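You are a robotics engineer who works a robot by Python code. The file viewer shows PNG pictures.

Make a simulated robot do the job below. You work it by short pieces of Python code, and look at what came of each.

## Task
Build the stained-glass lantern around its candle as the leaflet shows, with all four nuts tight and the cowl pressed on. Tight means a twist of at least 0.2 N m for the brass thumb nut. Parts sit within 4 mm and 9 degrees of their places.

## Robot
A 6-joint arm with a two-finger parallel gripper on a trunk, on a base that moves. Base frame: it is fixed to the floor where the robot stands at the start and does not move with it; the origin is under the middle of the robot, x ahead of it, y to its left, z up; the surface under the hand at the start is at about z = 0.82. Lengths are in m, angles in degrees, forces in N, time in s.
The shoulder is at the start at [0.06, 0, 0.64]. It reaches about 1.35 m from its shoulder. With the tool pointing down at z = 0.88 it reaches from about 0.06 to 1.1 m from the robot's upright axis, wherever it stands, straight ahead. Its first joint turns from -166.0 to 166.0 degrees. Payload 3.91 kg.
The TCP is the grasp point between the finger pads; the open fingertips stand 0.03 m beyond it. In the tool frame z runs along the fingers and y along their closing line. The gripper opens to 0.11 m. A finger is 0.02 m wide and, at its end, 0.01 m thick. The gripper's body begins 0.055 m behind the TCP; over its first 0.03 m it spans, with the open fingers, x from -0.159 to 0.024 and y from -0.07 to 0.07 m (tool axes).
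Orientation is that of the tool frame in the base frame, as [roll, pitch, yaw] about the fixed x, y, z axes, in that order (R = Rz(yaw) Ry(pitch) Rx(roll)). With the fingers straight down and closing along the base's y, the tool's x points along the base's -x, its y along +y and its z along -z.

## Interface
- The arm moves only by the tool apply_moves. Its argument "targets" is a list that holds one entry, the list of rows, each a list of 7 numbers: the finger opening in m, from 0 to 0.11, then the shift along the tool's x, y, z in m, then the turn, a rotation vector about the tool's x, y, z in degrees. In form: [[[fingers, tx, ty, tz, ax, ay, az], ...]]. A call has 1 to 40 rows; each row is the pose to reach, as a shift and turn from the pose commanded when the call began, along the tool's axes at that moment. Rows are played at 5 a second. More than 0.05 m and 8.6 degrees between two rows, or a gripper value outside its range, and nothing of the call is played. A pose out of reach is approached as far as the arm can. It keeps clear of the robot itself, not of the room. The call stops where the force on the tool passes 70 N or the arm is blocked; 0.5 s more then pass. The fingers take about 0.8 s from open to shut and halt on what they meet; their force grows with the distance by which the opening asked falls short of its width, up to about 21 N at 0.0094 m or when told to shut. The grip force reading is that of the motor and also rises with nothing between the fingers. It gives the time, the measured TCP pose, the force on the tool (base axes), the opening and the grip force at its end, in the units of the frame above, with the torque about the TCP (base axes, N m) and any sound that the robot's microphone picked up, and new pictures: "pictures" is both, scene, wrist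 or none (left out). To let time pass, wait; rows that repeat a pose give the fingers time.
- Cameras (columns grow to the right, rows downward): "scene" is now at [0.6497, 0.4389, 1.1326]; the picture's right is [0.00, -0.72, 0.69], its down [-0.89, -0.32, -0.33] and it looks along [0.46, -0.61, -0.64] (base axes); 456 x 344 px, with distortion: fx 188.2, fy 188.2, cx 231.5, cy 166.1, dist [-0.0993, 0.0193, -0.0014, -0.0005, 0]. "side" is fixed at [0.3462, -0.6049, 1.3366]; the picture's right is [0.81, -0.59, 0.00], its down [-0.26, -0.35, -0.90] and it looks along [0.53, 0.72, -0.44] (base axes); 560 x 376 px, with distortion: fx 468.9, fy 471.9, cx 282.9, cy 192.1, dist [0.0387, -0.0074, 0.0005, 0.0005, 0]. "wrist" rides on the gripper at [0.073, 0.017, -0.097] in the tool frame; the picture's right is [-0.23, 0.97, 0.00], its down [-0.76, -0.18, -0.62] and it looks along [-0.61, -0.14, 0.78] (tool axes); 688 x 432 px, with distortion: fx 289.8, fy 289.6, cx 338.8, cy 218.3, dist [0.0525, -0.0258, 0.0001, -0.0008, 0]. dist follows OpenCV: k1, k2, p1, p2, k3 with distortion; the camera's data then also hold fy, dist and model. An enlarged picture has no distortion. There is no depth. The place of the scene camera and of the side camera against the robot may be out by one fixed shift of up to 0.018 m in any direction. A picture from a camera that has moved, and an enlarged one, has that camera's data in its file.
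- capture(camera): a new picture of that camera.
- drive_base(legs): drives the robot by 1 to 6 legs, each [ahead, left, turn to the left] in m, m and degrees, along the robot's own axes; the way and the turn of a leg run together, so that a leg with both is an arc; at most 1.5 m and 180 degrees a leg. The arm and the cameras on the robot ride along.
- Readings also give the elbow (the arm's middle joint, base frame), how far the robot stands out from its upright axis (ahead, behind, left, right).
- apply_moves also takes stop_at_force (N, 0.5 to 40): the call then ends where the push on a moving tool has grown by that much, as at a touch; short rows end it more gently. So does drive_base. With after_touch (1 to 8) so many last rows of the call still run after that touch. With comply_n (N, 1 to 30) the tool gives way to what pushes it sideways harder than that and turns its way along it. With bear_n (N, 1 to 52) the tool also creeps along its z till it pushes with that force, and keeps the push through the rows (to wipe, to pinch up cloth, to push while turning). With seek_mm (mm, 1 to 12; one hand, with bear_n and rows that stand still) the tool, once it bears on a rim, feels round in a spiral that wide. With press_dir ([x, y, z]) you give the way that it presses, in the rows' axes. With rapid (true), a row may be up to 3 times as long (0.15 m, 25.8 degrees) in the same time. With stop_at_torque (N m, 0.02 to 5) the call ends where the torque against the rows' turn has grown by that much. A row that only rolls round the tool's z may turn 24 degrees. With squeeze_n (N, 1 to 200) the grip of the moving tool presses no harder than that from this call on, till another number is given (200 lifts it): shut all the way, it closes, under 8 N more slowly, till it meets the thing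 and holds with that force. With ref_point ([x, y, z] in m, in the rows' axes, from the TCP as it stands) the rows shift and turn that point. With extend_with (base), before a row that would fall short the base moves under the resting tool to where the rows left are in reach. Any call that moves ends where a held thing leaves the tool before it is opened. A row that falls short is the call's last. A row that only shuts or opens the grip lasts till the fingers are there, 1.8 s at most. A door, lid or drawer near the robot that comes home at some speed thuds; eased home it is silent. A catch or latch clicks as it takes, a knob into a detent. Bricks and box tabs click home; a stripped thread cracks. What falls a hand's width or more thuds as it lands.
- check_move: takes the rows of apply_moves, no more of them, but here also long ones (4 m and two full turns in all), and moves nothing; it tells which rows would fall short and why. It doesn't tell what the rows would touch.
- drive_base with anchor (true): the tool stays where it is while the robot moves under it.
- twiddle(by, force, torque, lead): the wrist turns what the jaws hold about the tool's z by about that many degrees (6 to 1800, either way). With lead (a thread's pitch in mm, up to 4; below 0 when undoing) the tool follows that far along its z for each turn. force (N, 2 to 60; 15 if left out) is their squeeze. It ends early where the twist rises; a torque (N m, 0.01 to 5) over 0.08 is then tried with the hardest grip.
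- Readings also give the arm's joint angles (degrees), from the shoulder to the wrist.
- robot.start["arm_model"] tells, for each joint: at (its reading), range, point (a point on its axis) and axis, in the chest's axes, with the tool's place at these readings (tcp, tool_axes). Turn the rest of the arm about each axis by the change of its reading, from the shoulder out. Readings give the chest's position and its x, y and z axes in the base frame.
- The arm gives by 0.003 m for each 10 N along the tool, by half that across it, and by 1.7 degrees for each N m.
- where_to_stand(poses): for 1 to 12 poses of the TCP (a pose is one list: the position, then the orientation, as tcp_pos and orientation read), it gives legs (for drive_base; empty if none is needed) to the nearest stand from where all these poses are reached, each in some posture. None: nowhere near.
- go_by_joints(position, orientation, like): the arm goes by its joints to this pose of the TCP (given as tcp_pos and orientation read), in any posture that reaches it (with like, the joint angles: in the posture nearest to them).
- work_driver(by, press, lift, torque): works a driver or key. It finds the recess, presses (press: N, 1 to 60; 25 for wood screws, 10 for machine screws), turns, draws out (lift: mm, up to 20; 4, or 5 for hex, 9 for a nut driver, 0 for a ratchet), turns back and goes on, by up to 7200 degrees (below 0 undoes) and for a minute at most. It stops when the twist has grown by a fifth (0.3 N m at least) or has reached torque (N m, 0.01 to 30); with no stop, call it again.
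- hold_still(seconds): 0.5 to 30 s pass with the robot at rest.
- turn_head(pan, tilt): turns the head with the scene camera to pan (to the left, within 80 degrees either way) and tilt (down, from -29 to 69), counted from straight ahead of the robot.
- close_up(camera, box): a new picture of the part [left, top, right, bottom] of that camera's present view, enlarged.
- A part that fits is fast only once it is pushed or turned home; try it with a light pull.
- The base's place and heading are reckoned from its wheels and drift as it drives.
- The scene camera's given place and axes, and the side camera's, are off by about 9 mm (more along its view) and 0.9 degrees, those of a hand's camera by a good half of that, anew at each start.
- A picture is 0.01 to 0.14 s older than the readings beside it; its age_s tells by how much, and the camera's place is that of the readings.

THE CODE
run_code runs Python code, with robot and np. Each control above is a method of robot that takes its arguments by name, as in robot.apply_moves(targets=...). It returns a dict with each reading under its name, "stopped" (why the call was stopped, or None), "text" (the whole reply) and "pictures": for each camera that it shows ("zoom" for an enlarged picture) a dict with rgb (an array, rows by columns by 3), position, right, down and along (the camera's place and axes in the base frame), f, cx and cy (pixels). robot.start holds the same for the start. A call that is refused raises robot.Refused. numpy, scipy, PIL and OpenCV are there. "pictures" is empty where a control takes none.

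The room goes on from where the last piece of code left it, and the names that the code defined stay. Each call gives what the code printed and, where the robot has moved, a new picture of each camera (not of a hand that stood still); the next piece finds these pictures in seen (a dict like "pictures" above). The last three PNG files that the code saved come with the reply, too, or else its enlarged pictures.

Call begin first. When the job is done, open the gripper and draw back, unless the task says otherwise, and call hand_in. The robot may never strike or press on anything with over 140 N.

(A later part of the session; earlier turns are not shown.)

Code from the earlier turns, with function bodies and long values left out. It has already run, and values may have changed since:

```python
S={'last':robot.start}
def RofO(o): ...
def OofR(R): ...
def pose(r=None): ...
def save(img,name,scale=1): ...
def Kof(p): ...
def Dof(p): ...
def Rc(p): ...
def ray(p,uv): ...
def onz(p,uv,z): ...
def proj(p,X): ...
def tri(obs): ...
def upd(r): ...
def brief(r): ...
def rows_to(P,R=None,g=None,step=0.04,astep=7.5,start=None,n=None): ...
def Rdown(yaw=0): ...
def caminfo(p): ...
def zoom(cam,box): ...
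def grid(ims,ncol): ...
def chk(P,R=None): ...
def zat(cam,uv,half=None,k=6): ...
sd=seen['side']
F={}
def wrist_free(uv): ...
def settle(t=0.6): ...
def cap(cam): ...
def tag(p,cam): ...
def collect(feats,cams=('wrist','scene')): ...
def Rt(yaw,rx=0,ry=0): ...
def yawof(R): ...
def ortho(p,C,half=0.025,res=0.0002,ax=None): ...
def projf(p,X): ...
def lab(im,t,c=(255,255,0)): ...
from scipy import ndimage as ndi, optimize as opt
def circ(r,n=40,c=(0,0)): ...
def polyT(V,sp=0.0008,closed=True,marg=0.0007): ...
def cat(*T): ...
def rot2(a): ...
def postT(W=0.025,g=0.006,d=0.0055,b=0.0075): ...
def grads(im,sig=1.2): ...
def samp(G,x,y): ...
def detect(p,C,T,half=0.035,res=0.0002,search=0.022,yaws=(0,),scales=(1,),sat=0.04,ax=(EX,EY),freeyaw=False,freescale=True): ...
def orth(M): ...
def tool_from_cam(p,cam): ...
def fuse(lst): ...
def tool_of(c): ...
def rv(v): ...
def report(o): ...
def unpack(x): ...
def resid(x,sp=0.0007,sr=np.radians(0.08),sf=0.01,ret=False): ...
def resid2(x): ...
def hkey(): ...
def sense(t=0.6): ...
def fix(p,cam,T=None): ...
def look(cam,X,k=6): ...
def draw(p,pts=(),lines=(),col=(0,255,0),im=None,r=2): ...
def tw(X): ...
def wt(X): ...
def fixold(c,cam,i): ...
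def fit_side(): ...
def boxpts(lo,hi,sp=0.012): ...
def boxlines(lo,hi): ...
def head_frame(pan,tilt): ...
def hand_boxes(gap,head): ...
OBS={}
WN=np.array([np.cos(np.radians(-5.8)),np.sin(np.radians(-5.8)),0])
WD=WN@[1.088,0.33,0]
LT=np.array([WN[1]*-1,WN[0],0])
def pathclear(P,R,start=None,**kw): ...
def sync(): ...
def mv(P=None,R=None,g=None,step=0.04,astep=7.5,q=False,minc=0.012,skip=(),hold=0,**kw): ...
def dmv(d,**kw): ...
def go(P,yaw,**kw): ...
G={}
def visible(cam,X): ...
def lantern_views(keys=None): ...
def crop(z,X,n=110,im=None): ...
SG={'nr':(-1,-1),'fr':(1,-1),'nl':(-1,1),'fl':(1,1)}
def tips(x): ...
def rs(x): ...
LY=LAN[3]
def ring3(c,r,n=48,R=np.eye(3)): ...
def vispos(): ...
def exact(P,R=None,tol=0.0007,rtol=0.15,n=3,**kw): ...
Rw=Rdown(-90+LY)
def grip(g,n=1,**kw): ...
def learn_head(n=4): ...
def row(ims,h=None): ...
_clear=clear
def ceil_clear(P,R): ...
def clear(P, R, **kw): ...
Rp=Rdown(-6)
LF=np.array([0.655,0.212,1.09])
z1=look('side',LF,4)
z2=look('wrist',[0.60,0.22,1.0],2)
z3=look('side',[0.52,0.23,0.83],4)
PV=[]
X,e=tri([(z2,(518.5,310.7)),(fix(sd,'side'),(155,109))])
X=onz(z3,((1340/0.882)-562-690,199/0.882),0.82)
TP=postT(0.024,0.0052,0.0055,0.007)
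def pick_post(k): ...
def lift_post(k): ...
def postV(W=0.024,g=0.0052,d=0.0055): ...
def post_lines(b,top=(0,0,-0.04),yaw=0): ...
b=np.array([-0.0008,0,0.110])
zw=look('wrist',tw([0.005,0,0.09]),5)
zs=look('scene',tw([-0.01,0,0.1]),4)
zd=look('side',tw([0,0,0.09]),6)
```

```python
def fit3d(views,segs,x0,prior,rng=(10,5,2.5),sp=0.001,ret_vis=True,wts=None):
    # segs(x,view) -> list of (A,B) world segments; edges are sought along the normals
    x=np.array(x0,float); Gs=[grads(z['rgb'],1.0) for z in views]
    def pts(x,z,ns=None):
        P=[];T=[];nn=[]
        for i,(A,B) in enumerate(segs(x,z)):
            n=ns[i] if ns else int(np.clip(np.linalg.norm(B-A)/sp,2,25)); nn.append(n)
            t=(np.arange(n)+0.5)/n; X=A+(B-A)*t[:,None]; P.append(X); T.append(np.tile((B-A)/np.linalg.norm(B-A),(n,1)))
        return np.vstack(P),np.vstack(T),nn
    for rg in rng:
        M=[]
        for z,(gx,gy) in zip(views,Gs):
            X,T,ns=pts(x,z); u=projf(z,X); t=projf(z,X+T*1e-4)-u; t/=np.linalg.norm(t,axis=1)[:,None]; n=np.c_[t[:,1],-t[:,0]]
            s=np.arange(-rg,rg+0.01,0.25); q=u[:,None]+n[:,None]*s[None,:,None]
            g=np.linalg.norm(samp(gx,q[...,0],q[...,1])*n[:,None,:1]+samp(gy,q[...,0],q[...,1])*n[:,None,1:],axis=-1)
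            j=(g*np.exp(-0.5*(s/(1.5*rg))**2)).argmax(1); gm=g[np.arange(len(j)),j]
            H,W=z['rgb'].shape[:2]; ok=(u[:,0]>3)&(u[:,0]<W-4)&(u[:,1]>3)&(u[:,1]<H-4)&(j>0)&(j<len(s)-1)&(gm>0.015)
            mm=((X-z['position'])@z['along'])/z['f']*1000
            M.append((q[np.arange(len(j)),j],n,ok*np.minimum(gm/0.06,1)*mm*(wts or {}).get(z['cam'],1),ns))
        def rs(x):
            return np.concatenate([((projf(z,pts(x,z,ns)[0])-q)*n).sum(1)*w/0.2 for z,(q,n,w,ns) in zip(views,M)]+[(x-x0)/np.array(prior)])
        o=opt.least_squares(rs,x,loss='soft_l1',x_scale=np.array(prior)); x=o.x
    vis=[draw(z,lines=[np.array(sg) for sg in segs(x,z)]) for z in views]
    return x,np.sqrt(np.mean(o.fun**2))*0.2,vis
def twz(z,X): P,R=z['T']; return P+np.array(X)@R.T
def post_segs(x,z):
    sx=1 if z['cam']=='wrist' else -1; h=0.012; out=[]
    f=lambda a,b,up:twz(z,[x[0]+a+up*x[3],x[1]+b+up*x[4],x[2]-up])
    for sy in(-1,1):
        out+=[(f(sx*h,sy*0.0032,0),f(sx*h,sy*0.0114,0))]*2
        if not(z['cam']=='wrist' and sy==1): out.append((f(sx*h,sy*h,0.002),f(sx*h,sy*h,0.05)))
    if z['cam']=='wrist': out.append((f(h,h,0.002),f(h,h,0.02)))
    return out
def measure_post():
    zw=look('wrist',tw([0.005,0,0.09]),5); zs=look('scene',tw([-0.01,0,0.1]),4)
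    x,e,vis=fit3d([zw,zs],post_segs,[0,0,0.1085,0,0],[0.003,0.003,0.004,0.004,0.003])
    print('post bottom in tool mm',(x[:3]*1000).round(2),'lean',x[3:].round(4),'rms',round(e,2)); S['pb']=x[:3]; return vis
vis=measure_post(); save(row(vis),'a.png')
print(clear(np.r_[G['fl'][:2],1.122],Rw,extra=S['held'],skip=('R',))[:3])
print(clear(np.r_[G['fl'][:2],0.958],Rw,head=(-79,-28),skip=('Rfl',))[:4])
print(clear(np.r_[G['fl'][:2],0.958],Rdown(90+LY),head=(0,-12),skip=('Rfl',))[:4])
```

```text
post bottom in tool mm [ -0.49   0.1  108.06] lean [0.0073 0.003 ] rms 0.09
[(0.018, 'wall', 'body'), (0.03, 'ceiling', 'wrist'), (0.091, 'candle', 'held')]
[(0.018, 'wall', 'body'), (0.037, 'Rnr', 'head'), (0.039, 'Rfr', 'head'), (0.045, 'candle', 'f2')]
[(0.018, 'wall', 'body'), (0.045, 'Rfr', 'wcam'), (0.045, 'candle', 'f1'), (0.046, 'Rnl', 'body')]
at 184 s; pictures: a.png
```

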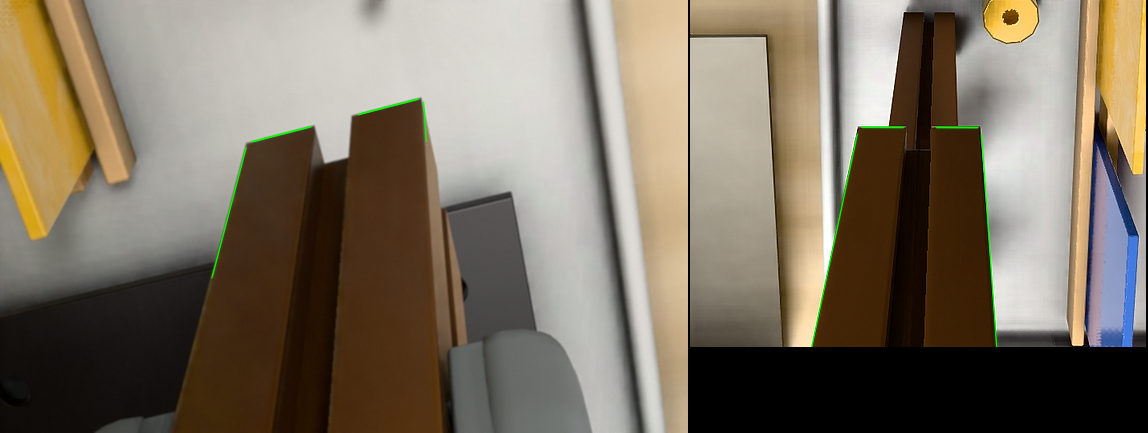

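```python
def tip_check(keys):
    out=[];vis=[]
    for k in keys:
        for cam in('wrist','scene'):
            if visible(cam,G[k]):
                z=look(cam,G[k],6); d=detect(z,G[k],circ(0.0019,30),half=0.008,res=0.00005,search=0.0022,scales=(0.95,1.05),sat=0.008)
                print(' tip',k,cam,((d['X']-G[k])*1000).round(2),round(d['scale'],2),round(d['score'],2)); vis.append(lab(d['vis'],k+cam)); out.append((d['X']-G[k],d['score']))
    return out,vis
def hover_post(k,R=None,gapz=0.004):
    R=Rw if R is None else R
    P=G[k]+[0,0,gapz]-R@S['pb']
    mv(P,R,skip=('R'+k,),minc=0.004,q=True,step=0.02)
    exact(P,R,tol=0.0005,rtol=0.25,n=3,skip=('R'+k,),minc=0.004)
    print('bottom - tip mm',((tw(S['pb'])-G[k])*1000).round(2))
go([0.78,0.08,1.118],-90+LY,q=True,minc=0.008)
mv([0.917,0.12,1.118],Rw,q=True,minc=0.008); mv([0.93,0.26,1.122],Rw,q=True,minc=0.008); mv([0.94,0.28,1.13],Rw,q=True,minc=0.008)
hover_post('fl')
o_,vis=tip_check(['fr','nl','nr'])
zd=look('side',G['fl'],6); zs=look('scene',G['fl']-[0,0,0.05],3); zw=look('wrist',G['fl']-[0,0,0.05],4)
L=[[G['fl'],G['fl']-[0,0,0.168]]]
save(row([draw(z,lines=L) for z in(zw,zs)]+[zd['rgb']]),'a.png'); save(row(vis),'b.png')
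```

```text
at [0.998  0.3188 1.1213] err mm [ 0.2 -0.1 -0.2] deg [0.09 0.04 0.2 ]
bottom - tip mm [0.09 0.03 3.77]
 tip fr wrist [1.74 0.29 0.  ] 1.04 0.16
 tip fr scene [-0.18  0.32  0.  ] 1.06 0.53
 tip nl wrist [-0.13  0.54  0.  ] 1.08 0.71
 tip nl scene [0.34 0.26 0.  ] 0.99 0.57
 tip nr wrist [ 1.43 -1.32  0.  ] 0.93 0.1
 tip nr scene [-0.22  0.59  0.  ] 0.93 0.36
at 197 s; pictures: scene, wrist, side, a.png, b.png
```

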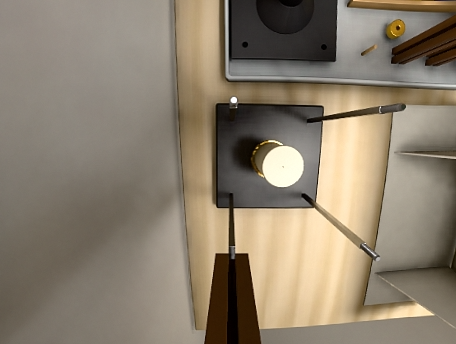

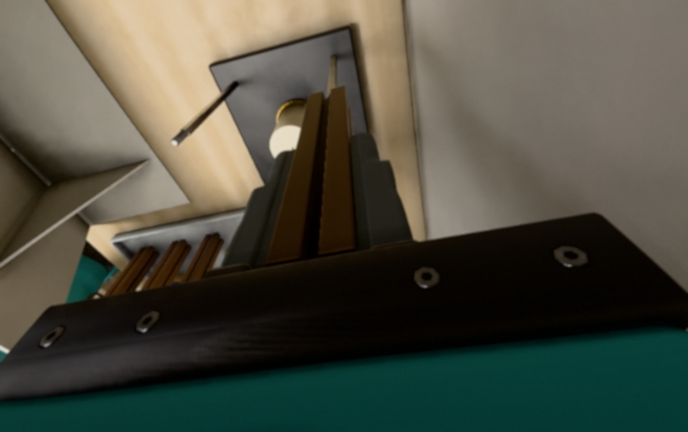

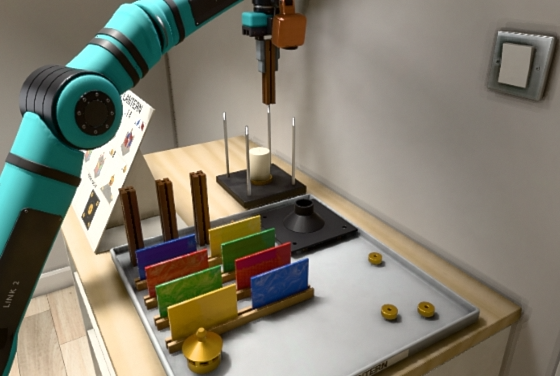

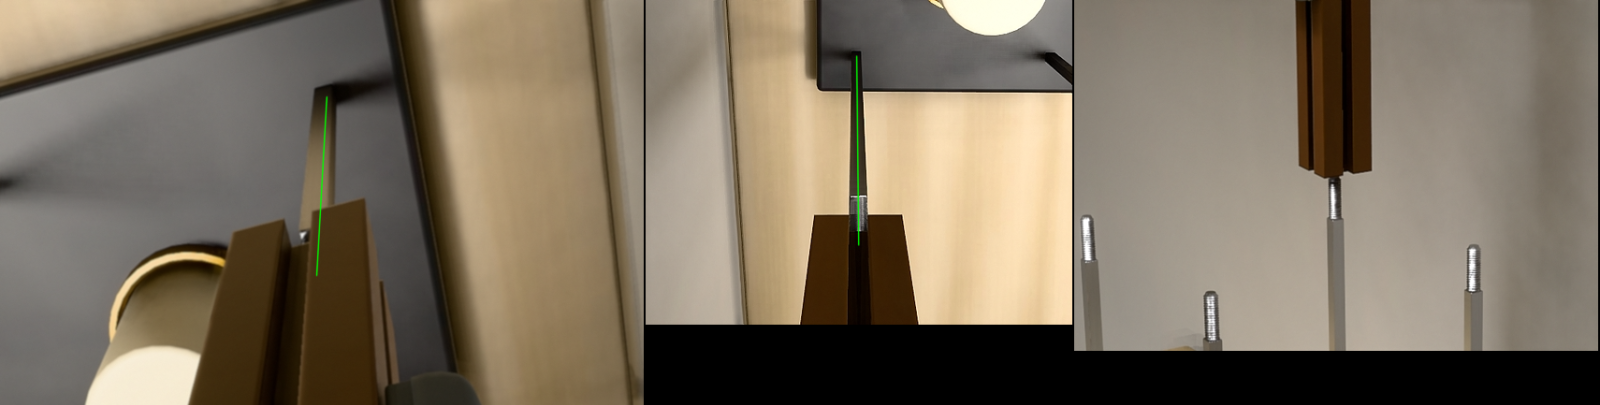

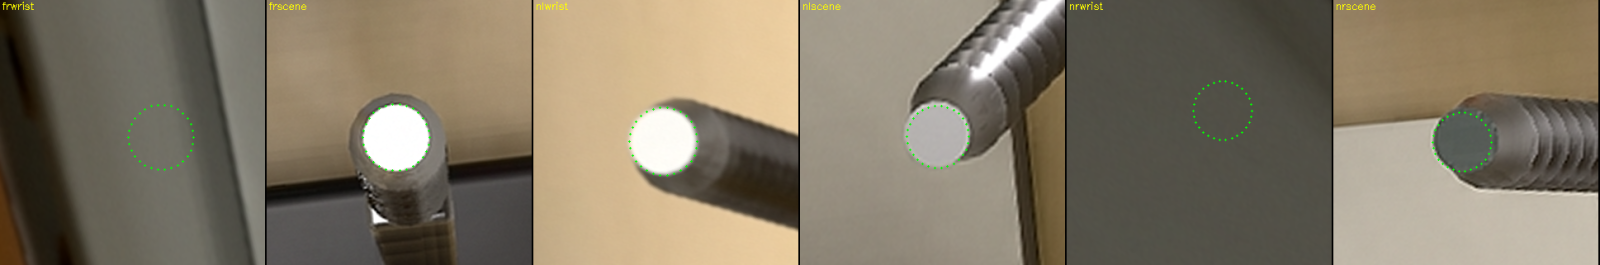

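```python
def meanF(t=0.8):
    r=settle(t); return np.array(r['mean force'])
f0=meanF(1.0); print('free',f0)
dmv([0,0.0003,0],minc=None,q=True)
r=dmv([0,0,-0.012],step=0.001,minc=None,stop_at_force=5); print(meanF()-f0)
if not r['stopped']:
    r=dmv([0,0,-0.023],step=0.0015,minc=None,stop_at_force=5); print(meanF()-f0)
sense(); print(((tw(S['pb'])-G['fl'])*1000).round(2))
save(look('side',G['fl'],6)['rgb'],'a.png')
```

```text
free [-0.03  0.09 -0.49]
clock:201.4 | tcp_pos:[0.997, 0.318, 1.1101] | orientation:[-179.9, 0.0, 83.4] | wrist_force:[-0.5, -0.4, -0.9] | moment:[0.02, 0.01, -0.03] | finger_gap:0.0238 | grasp_force:20.6 | stopped: None
   > joints allow a turn about the tool's z of: [40.0, -270.0]
   > stops so far: 1
[-0.04 -0.05 -0.12]
clock:205.8 | tcp_pos:[0.9971, 0.319, 1.0863] | orientation:[180.0, 0.0, 83.4] | wrist_force:[-0.2, -0.4, -0.2] | moment:[-0.06, 0.0, -0.02] | finger_gap:0.0238 | grasp_force:21.0 | stopped: None
   > joints allow a turn about the tool's z of: [50.0, -270.0]
   > stops so far: 1
[-0.05 -0.53 -0.05]
[ -0.43  -0.07 -31.34]
at 207 s; pictures: scene, wrist, side, a.png
```

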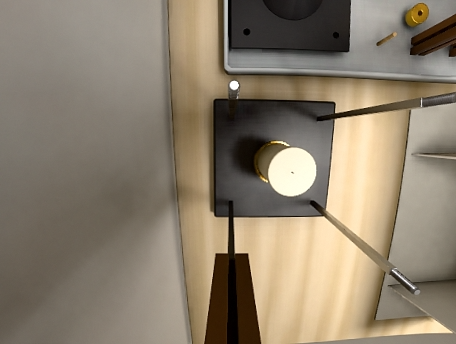

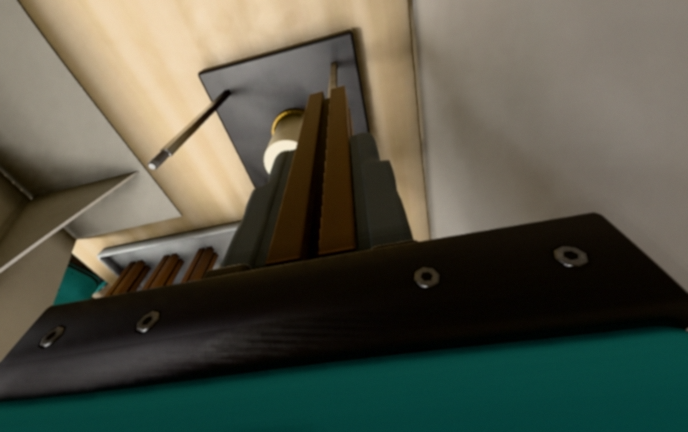

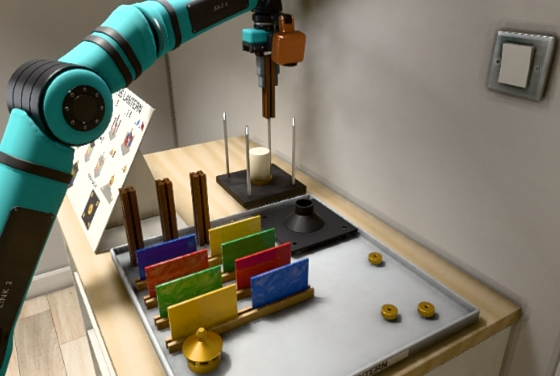

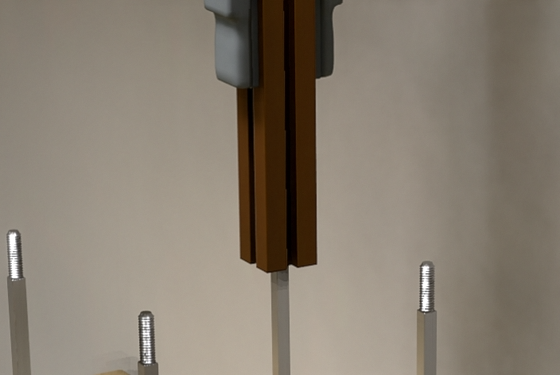

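```python
def down_to(z,f0,skip,step=0.003,seg=0.045,fs=6):
    while S['C'][0][2]>z+0.0003:
        dz=min(seg,S['C'][0][2]-z)
        r=dmv([0,0,-dz],step=step,minc=0.008,skip=skip,stop_at_force=fs,q=True)
        f=meanF()-f0; print('z',S['last']['tcp_pos'][2],'f',f.round(2))
        if r['stopped']: return False
        if np.hypot(*f[:2])>0.8: dmv(np.r_[np.clip(f[:2]*0.00018,-0.0006,0.0006),0],minc=None,q=True)
    return True
upd(robot.turn_head(pan=-79,tilt=-28)); S['held']=None
ok=down_to(0.958,f0,('Rfl',))
sense(); print(ok,tw(S['pb']))
save(row([look('side',G['fl']-[0,0,0.0],3)['rgb'],look('side',G['fl']-[0,0,0.16],6)['rgb']]),'a.png')
```

```text
z 1.0416 f [ 2.19 -0.95  0.68]
z 0.9966 f [0.23 0.5  0.31]
z 0.9577 f [-4.36  0.29  1.68]
True [0.9987 0.3189 0.8493]
at 223 s; pictures: scene, wrist, side, a.png
```

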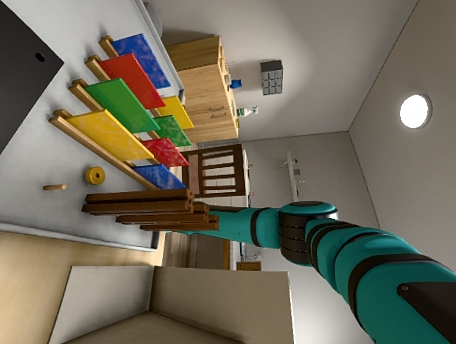

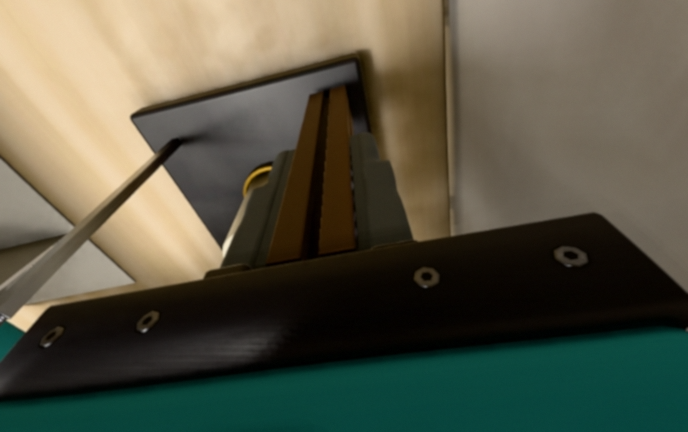

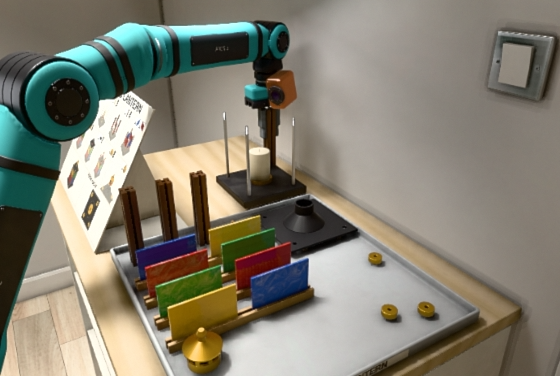

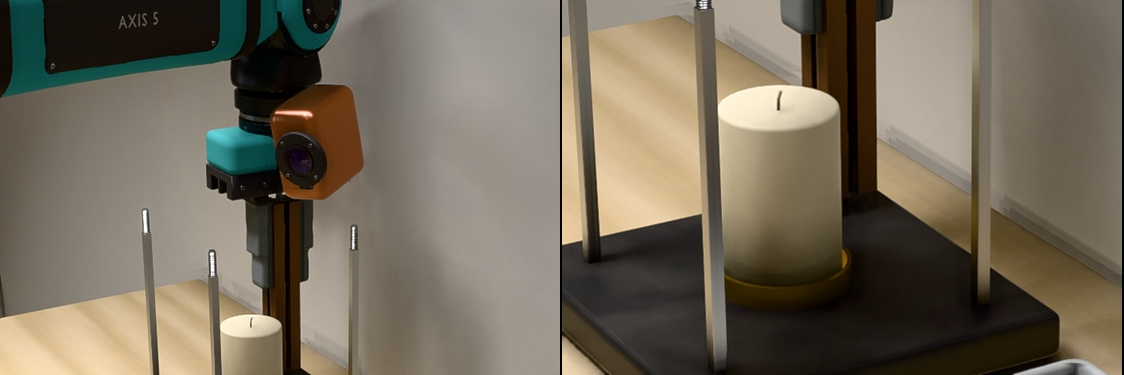

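```python
def release_post(k):
    grip(0.028,2); grip(0.04)
    r=mv(np.r_[S['C'][0][:2],1.075],minc=0.003,skip=('R'+k,),step=0.02,q=True)
    OBS['Q'+k]=(G[k][0],G[k][1],0.017,0.991)
    upd(robot.turn_head(pan=0,tilt=-12)); sense()
    T=np.r_[G[k][:2],0.9905]; z=look('wrist',T,5)
    d=detect(z,T,TP,half=0.02,res=0.0001,search=0.003,yaws=(-7,),freeyaw=True,sat=0.02); print('post top',((d['X']-T)*1000).round(2),round(d['yaw'],1),round(d['scale'],3),round(d['score'],2))
    zd=look('side',T,6); V=postV()@rot2(LY).T
    save(row([d['vis'],draw(zd,lines=[np.c_[np.vstack([V,V[:1]]),np.zeros(21)]+T])]),'a.png')
release_post('fl')
```

```text
clock:223.8 | tcp_pos:[0.9978, 0.3198, 0.9572] | orientation:[-180.0, -0.1, 83.5] | wrist_force:[-0.3, -0.8, -0.4] | moment:[-0.02, 0.02, 0.01] | finger_gap:0.0277 | grasp_force:0.0 | stopped: None
   > mean force: [0.02, 0.21, -0.3]
   > joints allow a turn about the tool's z of: [50.0, -280.0]
   > stops so far: 1
clock:224.6 | tcp_pos:[0.9977, 0.3199, 0.9565] | orientation:[-180.0, 0.0, 83.5] | wrist_force:[0.5, 0.3, 0.1] | moment:[0.01, -0.02, -0.01] | finger_gap:0.0397 | grasp_force:0.0 | stopped: None
   > mean force: [-0.31, -0.01, -0.31]
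   > joints allow a turn about the tool's z of: [50.0, -280.0]
   > stops so far: 1
post top [0.02 0.13 0.  ] -6.7 1.01 0.41
at 229 s; pictures: scene, wrist, side, a.png
```

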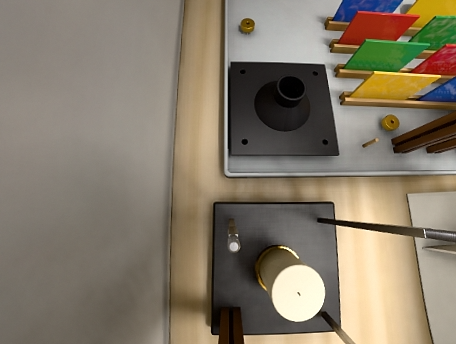

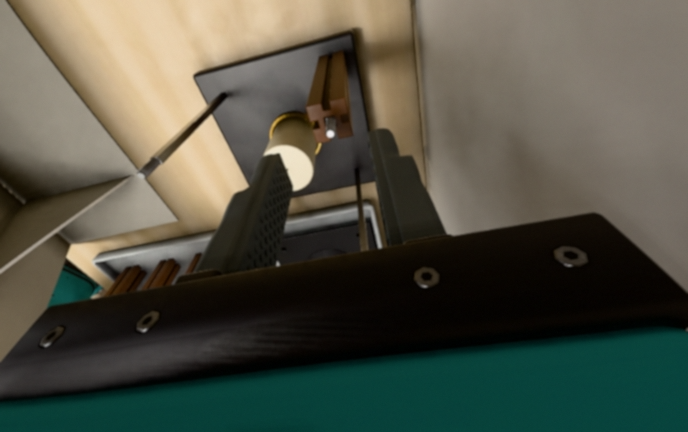

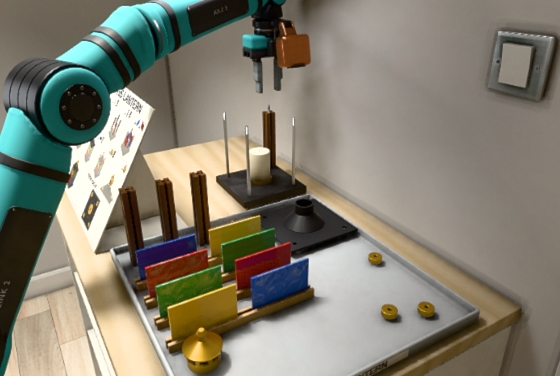

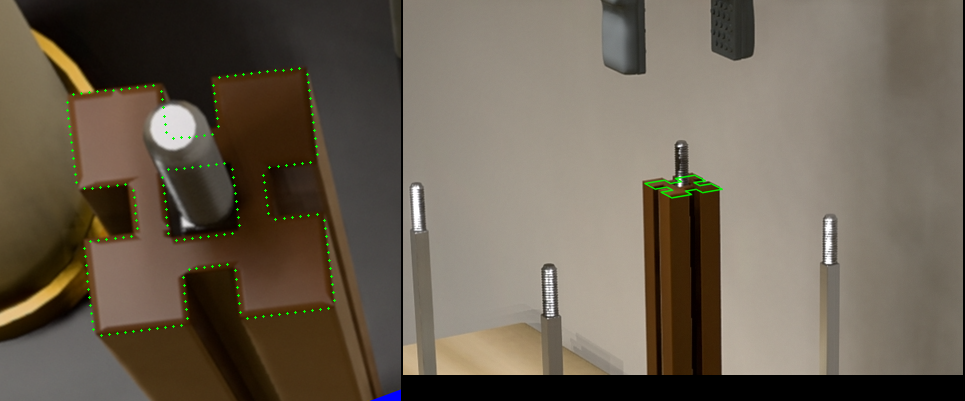

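```python
def quiet(fn,*a,**k):
    import io,contextlib
    b=io.StringIO()
    try:
        with contextlib.redirect_stdout(b): r=fn(*a,**k)
    finally:
        for l in b.getvalue().split('\n'):
            if l and not any(t in l for t in('joints allow','stops so far: 1','mean force:')) and not(l.startswith('clock') and l.endswith('None')): print(l)
    return r
def fetch_post(pk,k):
    mv([0.80,0.10,1.085],Rw,q=True); go([0.74,0.07,1.085],-6,q=True); 
    mv([F[pk][0],0.10,1.06],Rp,q=True,minc=0.01)
    r=pick_post(pk)
    if r: return r
    r=lift_post(pk)
    if r: return r
    print('gap',S['last']['finger_gap']); vis=measure_post()
    mv([F[pk][0]+0.02,0.07,1.118],Rp,q=True,minc=0.006); mv([0.74,0.06,1.118],Rp,q=True,minc=0.006)
    go([0.78,0.08,1.118],-90+LY,q=True,minc=0.008)
    mv([0.917,0.12,1.118],Rw,q=True,minc=0.008); mv([0.93,0.26,1.122],Rw,q=True,minc=0.008)
    hover_post(k)
    zd=look('side',G[k],6); zs=look('scene',G[k]-[0,0,0.05],3)
    save(row(vis+[draw(zs,lines=[[G[k],G[k]-[0,0,0.168]]]),zd['rgb']]),'a.png')
quiet(fetch_post,'P2','nl')
```

```text
at [0.6937 0.1202 1.0203] err mm [0.6 0.7 0.3] deg [0.03 0.04 0.08]
at [0.6927 0.1185 0.9345] err mm [-0.4 -1.   0.8] deg [0.02 0.08 0.05]
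post top in tool [-0.0002  0.0011 -0.0411]
weight [0.07, 0.24, -0.39]
gap 0.0233
post bottom in tool mm [ -0.8    0.17 108.51] lean [0.0148 0.002 ] rms 0.11
at [0.8792 0.3329 1.1218] err mm [ 0.6 -0.5 -0.1] deg [-0.26  0.14 -0.2 ]
bottom - tip mm [ 0.36 -1.    3.89]
at 267 s; pictures: scene, wrist, side, a.png
```

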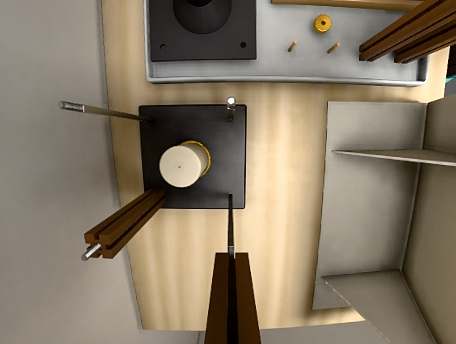

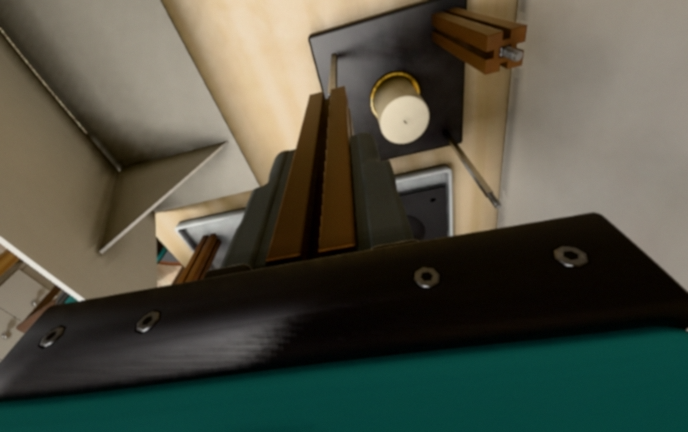

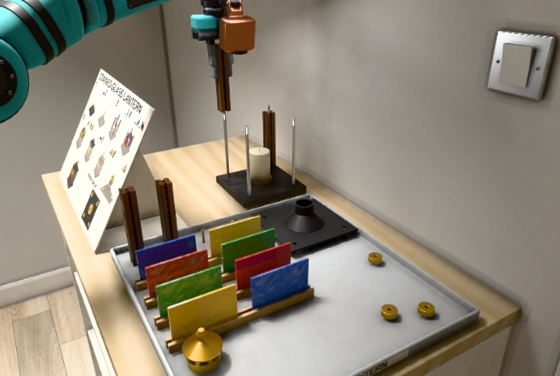

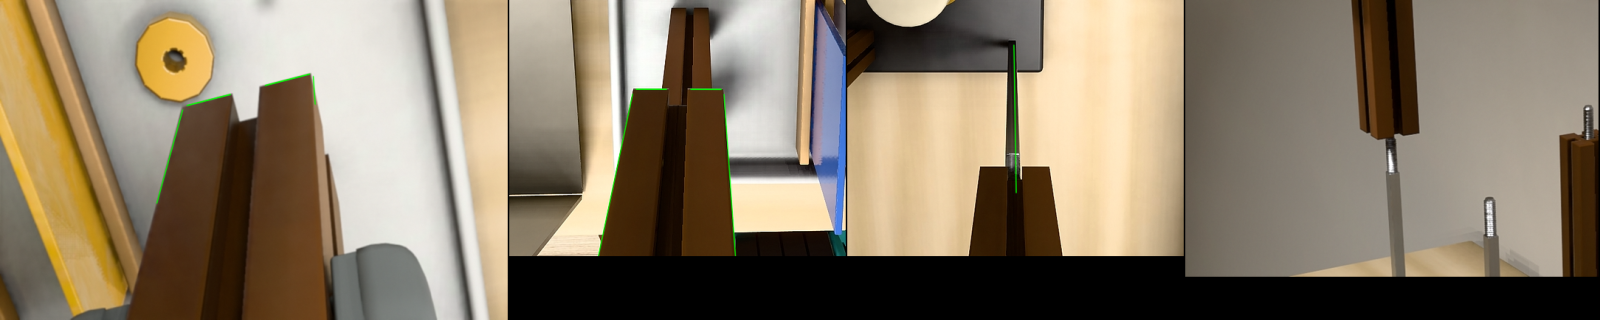

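```python
def landmark_off(keys):
    o_,vis=tip_check(keys); good=[d for d,s in o_ if s>0.33]
    return np.median(good,0) if good else np.zeros(3)
def align_post(k):
    for i in range(3):
        sense(); off=landmark_off([j for j in SG if j!=k]); d=G[k]+off-tw(S['pb']); d[2]=0
        print('needs mm',(d*1000).round(2))
        if np.hypot(*d[:2])<0.00045: break
        dmv(d,minc=None,q=True)
def seat_post(k):
    f0=meanF(1.0)
    for dz,st in((0.012,0.001),(0.023,0.0015)):
        r=dmv([0,0,-dz],step=st,minc=None,stop_at_force=5,q=True); f=meanF()-f0; print('f',f.round(2))
        if r['stopped']: return False
        if np.hypot(*f[:2])>0.8: dmv(np.r_[np.clip(f[:2]*0.00018,-0.0006,0.0006),0],minc=None,q=True)
    upd(robot.turn_head(pan=-79,tilt=-28)); S['held']=None
    if not down_to(0.958,f0,('R'+k,),seg=0.033): return False
    sense(); print('bottom',tw(S['pb']))
    release_post(k); return True
quiet(align_post,'nl')
print(quiet(seat_post,'nl'))
```

```text
tip nr wrist [1.6 2.1 0. ] 1.03 0.17
 tip nr scene [ 1.01 -0.23  0.  ] 1.07 0.5
 tip fr wrist [ 0.46 -0.22  0.  ] 1.04 0.54
 tip fr scene [ 1.08 -0.4   0.  ] 1.04 0.46
 tip fl wrist [ 0.56 -0.26  0.  ] 1.03 0.54
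 tip fl scene [ 1.07 -0.61  0.  ] 0.98 0.52
needs mm [0.63 0.47 0.  ]
 tip nr wrist [-2.55  2.55  0.  ] 1.11 0.15
 tip nr scene [ 0.18 -0.11  0.  ] 1.06 0.48
 tip fr wrist [-0.29 -0.27  0.  ] 1.05 0.58
 tip fr scene [ 0.36 -0.37  0.  ] 1.04 0.46
 tip fl wrist [ 0.04 -0.36  0.  ] 1.12 0.47
 tip fl scene [ 0.43 -0.48  0.  ] 0.98 0.53
needs mm [-0.48  0.14  0.  ]
 tip nr wrist [ 1.08 -1.02  0.  ] 0.98 0.14
 tip nr scene [ 0.15 -0.08  0.  ] 1.07 0.57
 tip fr wrist [-0.31 -0.27  0.  ] 1.04 0.57
 tip fr scene [ 0.39 -0.33  0.  ] 1.04 0.5
 tip fl wrist [ 0.04 -0.31  0.  ] 1.12 0.45
 tip fl scene [ 0.38 -0.4   0.  ] 0.98 0.48
needs mm [-0.54 -0.08  0.  ]
f [ 0.17  0.01 -0.4 ]
f [ 0.06  0.56 -0.46]
z 1.0557 f [ 0.11 -0.33 -0.35]
z 1.0203 f [ 0.18  0.22 -0.31]
z 0.9875 f [-0.04 -0.62 -0.81]
z 0.9573 f [0.78 2.02 0.4 ]
bottom [0.8796 0.3322 0.8488]
post top [ 0.2 -0.3  0. ] -7.0 1.008 0.41
True
at 302 s; pictures: scene, wrist, side, a.png
```

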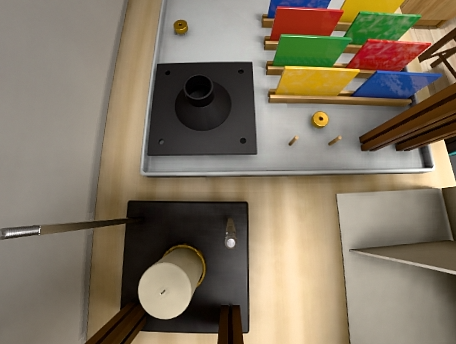

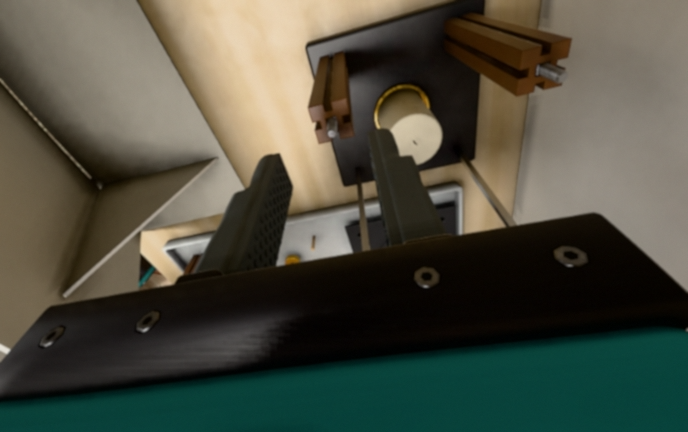

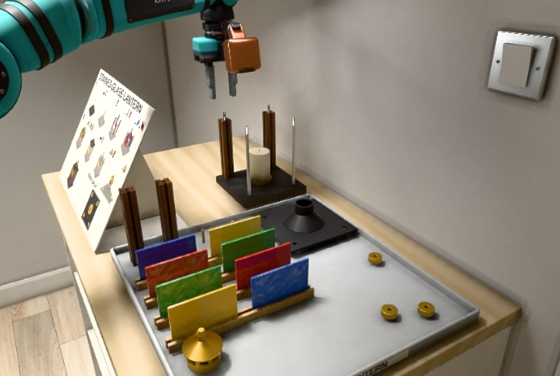

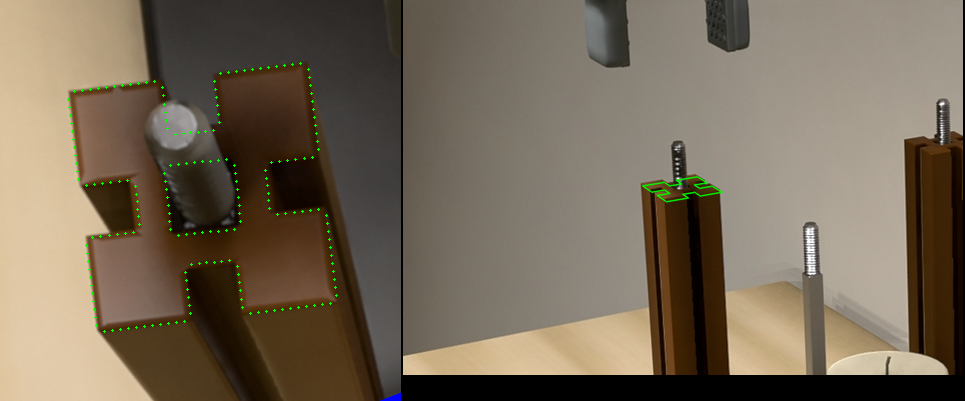

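```python
def pick_post(k):
    X=F[k]
    mv([X[0],X[1]-0.012,1.025],Rp,g=0.042,q=True,minc=0.008)
    exact([X[0],X[1]-0.006,1.02],Rp,tol=0.0008,n=1,minc=0.006)
    exact([X[0],X[1],1.02],Rp,tol=0.0008,n=2,minc=0.006,step=0.003)
    r=mv([X[0],X[1],0.9337],Rp,skip=(k,),minc=0.006,stop_at_force=4,q=True)
    if r['stopped']: return r
    exact([X[0],X[1],0.9337],Rp,tol=0.0008,n=1,skip=(k,),minc=0.006)
    print('post top in tool',wt(X))
def lift_post(k):
    grip(0.028); r=grip(0.0,2)
    OBS.pop(k,None)
    r=dmv([0,0,0.05],minc=None,step=0.005,stop_at_force=6)
    if r['stopped']: return r
    r=mv(S['C'][0]+[0,-0.012,0.03],minc=0.006,q=True,stop_at_force=6)
    if r['stopped']: return r
    mv(np.r_[S['C'][0][:2],1.115],minc=0.006,q=True)
    S['held']=((-0.012,-0.012,-0.04),(0.012,0.012,0.111))
    mv([0.70,0.09,1.115],q=True,minc=0.006)
    upd(robot.turn_head(pan=0,tilt=10)); sense(1.0); print('weight',S['last'].get('mean force'))
def fetch_post(pk,k):
    mv([0.80,0.10,1.085],Rw,q=True); go([0.74,0.07,1.085],-6,q=True); 
    mv([F[pk][0],0.09,1.06],Rp,q=True,minc=0.01)
    r=pick_post(pk)
    if r: return r
    r=lift_post(pk)
    if r: return r
    print('gap',S['last']['finger_gap']); vis=measure_post()
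    mv([0.74,0.06,1.118],Rp,q=True,minc=0.006)
    go([0.78,0.08,1.118],-90+LY,q=True,minc=0.008)
    mv([0.90,0.13,1.120],Rw,q=True,minc=0.008)
    hover_post(k)
    zd=look('side',G[k],6); zs=look('scene',G[k]-[0,0,0.05],3)
    save(row(vis+[draw(zs,lines=[[G[k],G[k]-[0,0,0.168]]]),zd['rgb']]),'a.png')
    align_post(k)
quiet(fetch_post,'P3','fr')
```

```text
at [0.6295 0.1195 1.0192] err mm [ 1.2 -0.9 -0.8] deg [ 0.26 -0.2   0.02]
at [0.6289 0.1263 1.0197] err mm [ 0.5 -0.  -0.3] deg [ 0.2  -0.13 -0.  ]
at [0.6284 0.1256 0.9342] err mm [ 0.  -0.8  0.5] deg [ 0.23 -0.12 -0.02]
post top in tool [ 0.      0.0009 -0.0415]
weight [0.05, -0.08, -0.57]
gap 0.0239
post bottom in tool mm [ -0.54   0.27 108.67] lean [0.0241 0.0029] rms 0.15
at [0.9835 0.1998 1.1216] err mm [ 0.   0.  -0.5] deg [-0.11 -0.12 -0.03]
bottom - tip mm [ 0.28 -0.15  3.54]
 tip nr wrist [-1.02 -0.35  0.  ] 1.08 0.66
 tip nr scene [-0.32 -0.57  0.  ] 1.04 0.62
needs mm [-0.98 -0.3   0.  ]
 tip nr wrist [-0.4   0.31  0.  ] 1.07 0.68
 tip nr scene [0.25 0.45 0.  ] 0.98 0.68
needs mm [-0.02  0.86  0.  ]
 tip nr wrist [-0.28  0.    0.  ] 1.08 0.7
 tip nr scene [ 0.41 -0.23  0.  ] 1.04 0.6
needs mm [-0.11 -0.2   0.  ]
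at 347 s; pictures: scene, wrist, side, a.png
```

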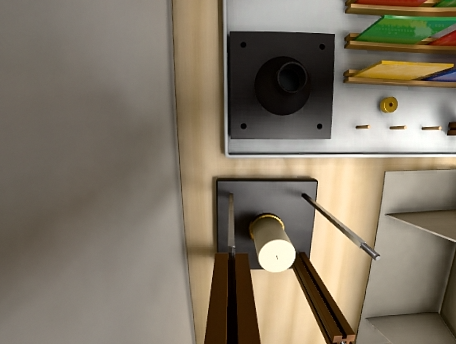

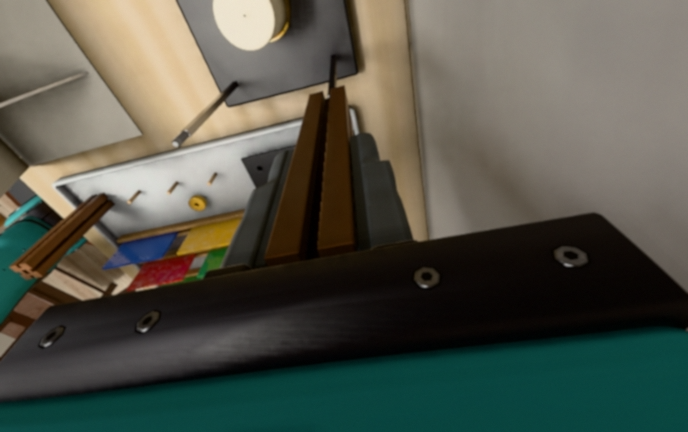

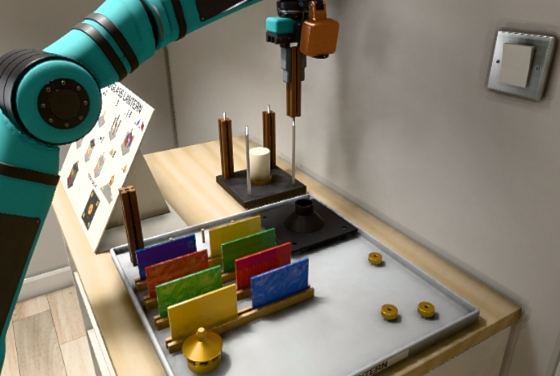

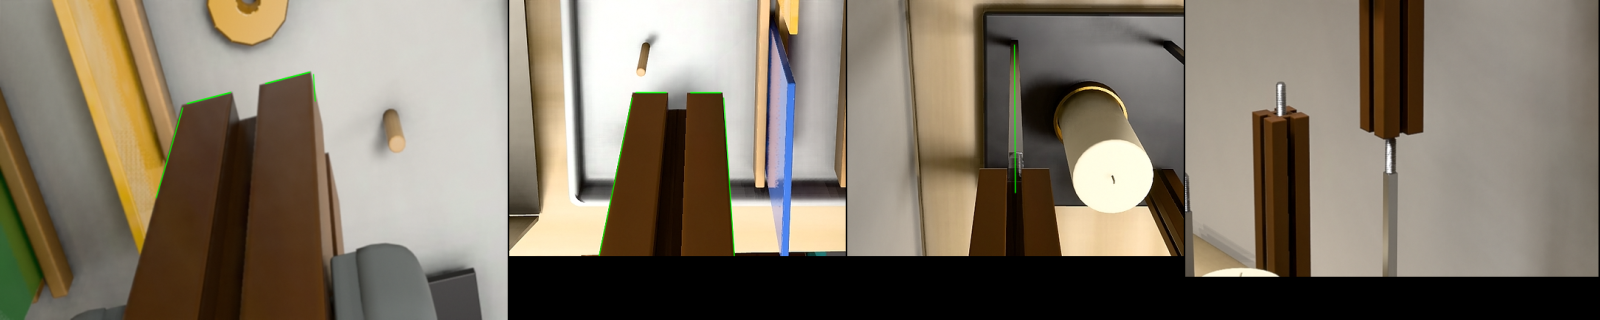

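```python
ok=quiet(seat_post,'fr'); print(ok)
if ok:
    import shutil; shutil.copy('a.png','b.png')
    quiet(fetch_post,'P4','nr')
```

```text
f [ 1.09 -2.12  0.16]
f [-0.17 -1.83  0.6 ]
z 1.0542 f [-0.24 -1.1   0.45]
z 1.0221 f [-0.34 -3.51  1.24]
z 0.989 f [ 3.   -1.72  0.99]
z 0.9573 f [-0.24 -0.63 -0.02]
bottom [0.9836 0.1981 0.8496]
post top [-0.34 -0.42  0.  ] -6.7 1.0 0.4
True
at [0.5637 0.1264 1.021 ] err mm [-0.3 -0.6  1. ] deg [ 0.18  0.1  -0.05]
at [0.5637 0.1331 1.0203] err mm [-0.3  0.   0.3] deg [0.22 0.22 0.38]
at [0.5653 0.133  0.9328] err mm [ 1.2 -0.1 -0.9] deg [-0.34 -0.2  -0.11]
post top in tool [ 0.001  -0.0003 -0.0431]
weight [-0.15, -0.01, -0.42]
gap 0.0238
post bottom in tool mm [  1.25   0.29 107.17] lean [0.013  0.0018] rms 0.11
at [0.8648 0.2125 1.1202] err mm [ 0.7  0.4 -0.4] deg [ 0.22 -0.08 -0.12]
bottom - tip mm [0.88 0.82 3.64]
 tip fr wrist [-0.42  0.54  0.  ] 1.09 0.6
 tip fr scene [0.16 0.62 0.  ] 1.05 0.49
needs mm [-1.   -0.24  0.  ]
 tip fr wrist [0.04 0.18 0.  ] 1.09 0.61
 tip fr scene [0.4  0.13 0.  ] 0.98 0.45
needs mm [-0.21 -0.25  0.  ]
at 423 s; pictures: scene, wrist, side, b.png, a.png
```

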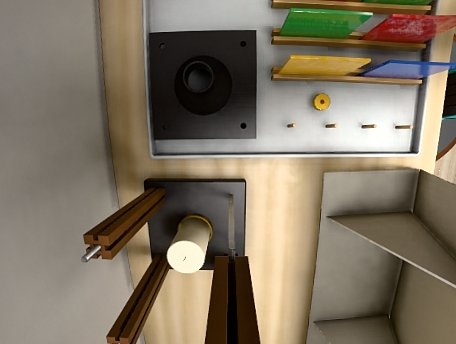

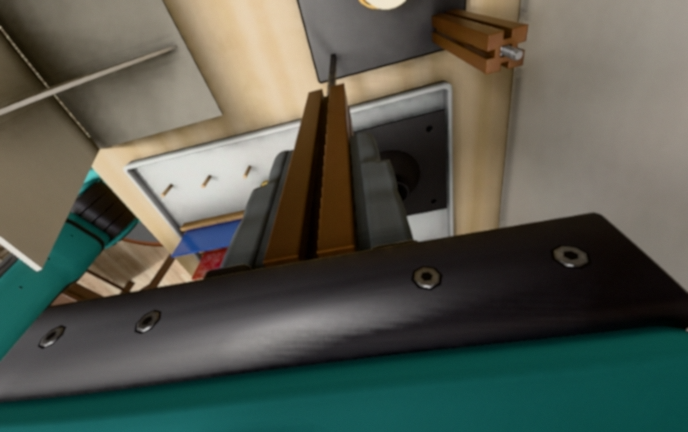

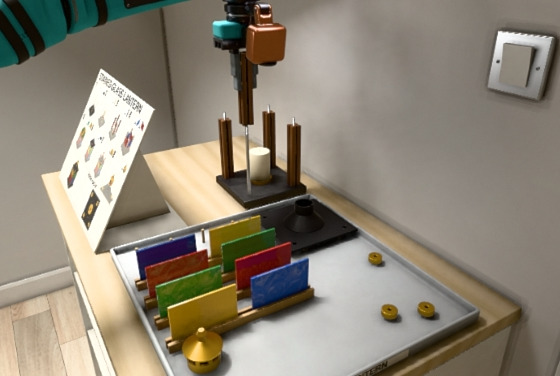

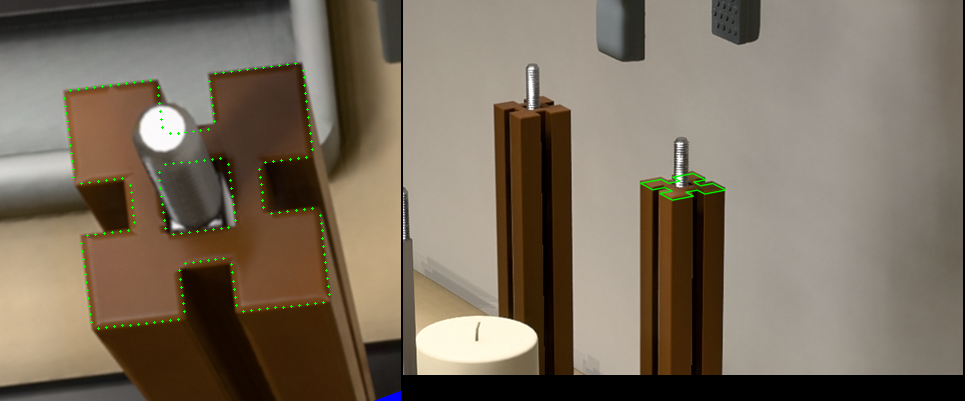

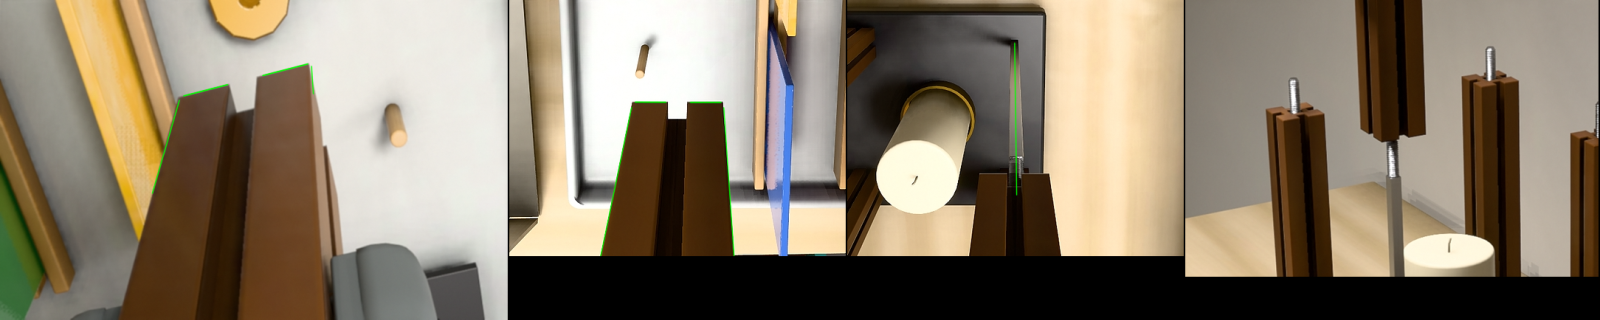

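```python
ok=quiet(seat_post,'nr'); print(ok)
def survey_posts():
    out={k:[] for k in SG}
    for P in ([0.925,0.30,1.11],[0.93,0.36,1.12]):
        mv(P,Rw,q=True,minc=0.008); sense()
        for k in SG:
            T=np.r_[G[k][:2],0.9915]
            for cam in('wrist','scene'):
                if visible(cam,T):
                    z=look(cam,T,5); d=detect(z,T,TP,half=0.02,res=0.0001,search=0.003,yaws=(-7,),freeyaw=True,sat=0.02)
                    if d['score']>0.25: out[k].append((z,d)); print(k,cam,((d['X']-T)*1000).round(2),round(d['yaw'],1),round(d['scale'],3),round(d['score'],2))
    return out
if ok:
    grip(0.07)
    PO=quiet(survey_posts)
    for k in SG:
        if len(PO[k])>1: print(k,tri([(z,d['uv']) for z,d in PO[k]])[0],G[k])
```

```text
f [ 0.19 -0.05  0.29]
f [ 0.25  0.07 -0.16]
z 1.0534 f [0.31 1.   0.52]
clock:441.3 | tcp_pos:[0.864, 0.2132, 1.0256] | orientation:[179.9, 0.1, 83.2] | wrist_force:[1.3, 1.7, -0.8] | moment:[0.05, -0.03, -0.04] | finger_gap:0.0238 | grasp_force:21.1 | stopped: stopped in row 11: the force on the tool changed by as much as was asked; the commanded pose now lies on the row's line, as far along as the tool got
   > stopped in row 11: the force on the tool changed by as much as was asked; the commanded pose now lies on the row's line, as far along as the tool got
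z 1.0258 f [ 1.14  1.71 -1.1 ]
False
at 442 s; pictures: scene, wrist, side
```

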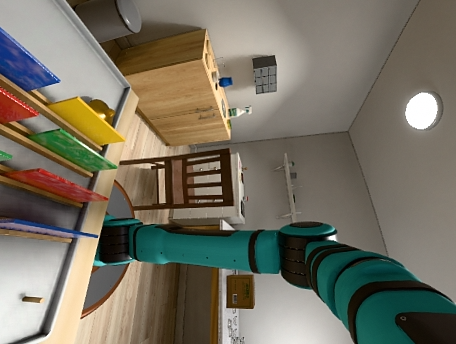

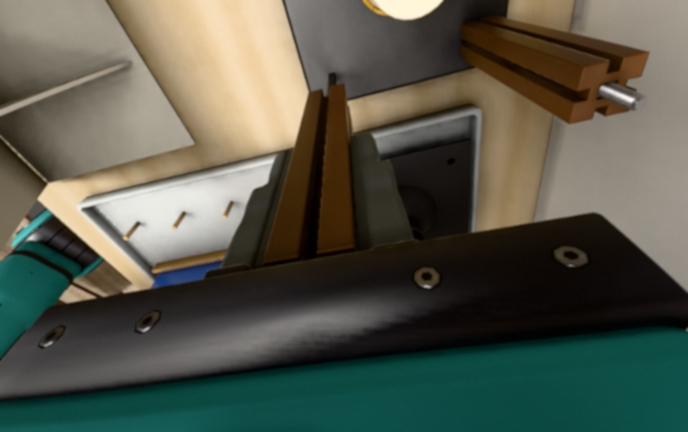

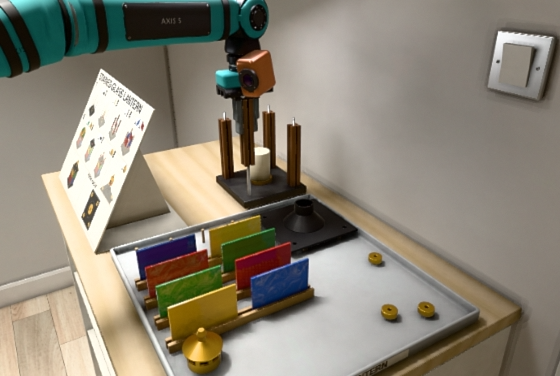

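```python
f0=np.array([0,0,-0.45]); sync()
dmv([0.0003,0.0004,0],minc=None,q=True); print(meanF()-f0)
ok=quiet(down_to,0.958,f0,('Rnr',),seg=0.017,step=0.002,fs=7); print(ok)
if ok:
    sense(); print('bottom',tw(S['pb'])); quiet(release_post,'nr')
    quiet(grip,0.07)
    PO=quiet(survey_posts)
    for k in SG:
        if len(PO[k])>1: print(k,tri([(z,d['uv']) for z,d in PO[k]])[0],G[k])
```

```text
[ 0.72  1.53 -0.75]
z 1.0102 f [0.28 1.07 0.62]
z 0.9944 f [0.25 0.66 0.09]
z 0.9762 f [0.3  1.19 0.18]
z 0.9604 f [-0.43  0.85  0.45]
z 0.9602 f [0.48 1.09 0.36]
True
bottom [0.8652 0.2136 0.8512]
post top [-0.92  0.08  0.  ] -6.7 1.003 0.4
nr wrist [-0.52  0.2   0.  ] -6.9 0.993 0.39
nr scene [-0.23 -0.42  0.  ] -6.8 0.996 0.4
fr scene [-0.34 -0.51  0.  ] -6.8 0.985 0.41
nl wrist [-0.55 -0.05  0.  ] -6.7 0.955 0.36
fl wrist [-0.66  0.59  0.  ] -6.6 0.991 0.39
nr scene [ 0.67 -0.19  0.  ] -6.8 0.995 0.37
fr scene [ 0.61 -0.19  0.  ] -6.7 1.02 0.39
nl wrist [0.3  0.51 0.  ] -7.0 1.006 0.37
fl wrist [0.07 0.44 0.  ] -6.6 0.982 0.35
nr [0.8642 0.2131 0.9908] [0.8645 0.2133 1.0094]
fr [0.9843 0.1989 0.9905] [0.9837 0.1992 1.0094]
nl [0.8778 0.3323 0.9896] [0.8786 0.3326 1.0094]
fl [0.9976 0.3189 0.9916] [0.9979 0.3184 1.0094]
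at 469 s; pictures: scene, wrist, side, a.png
```

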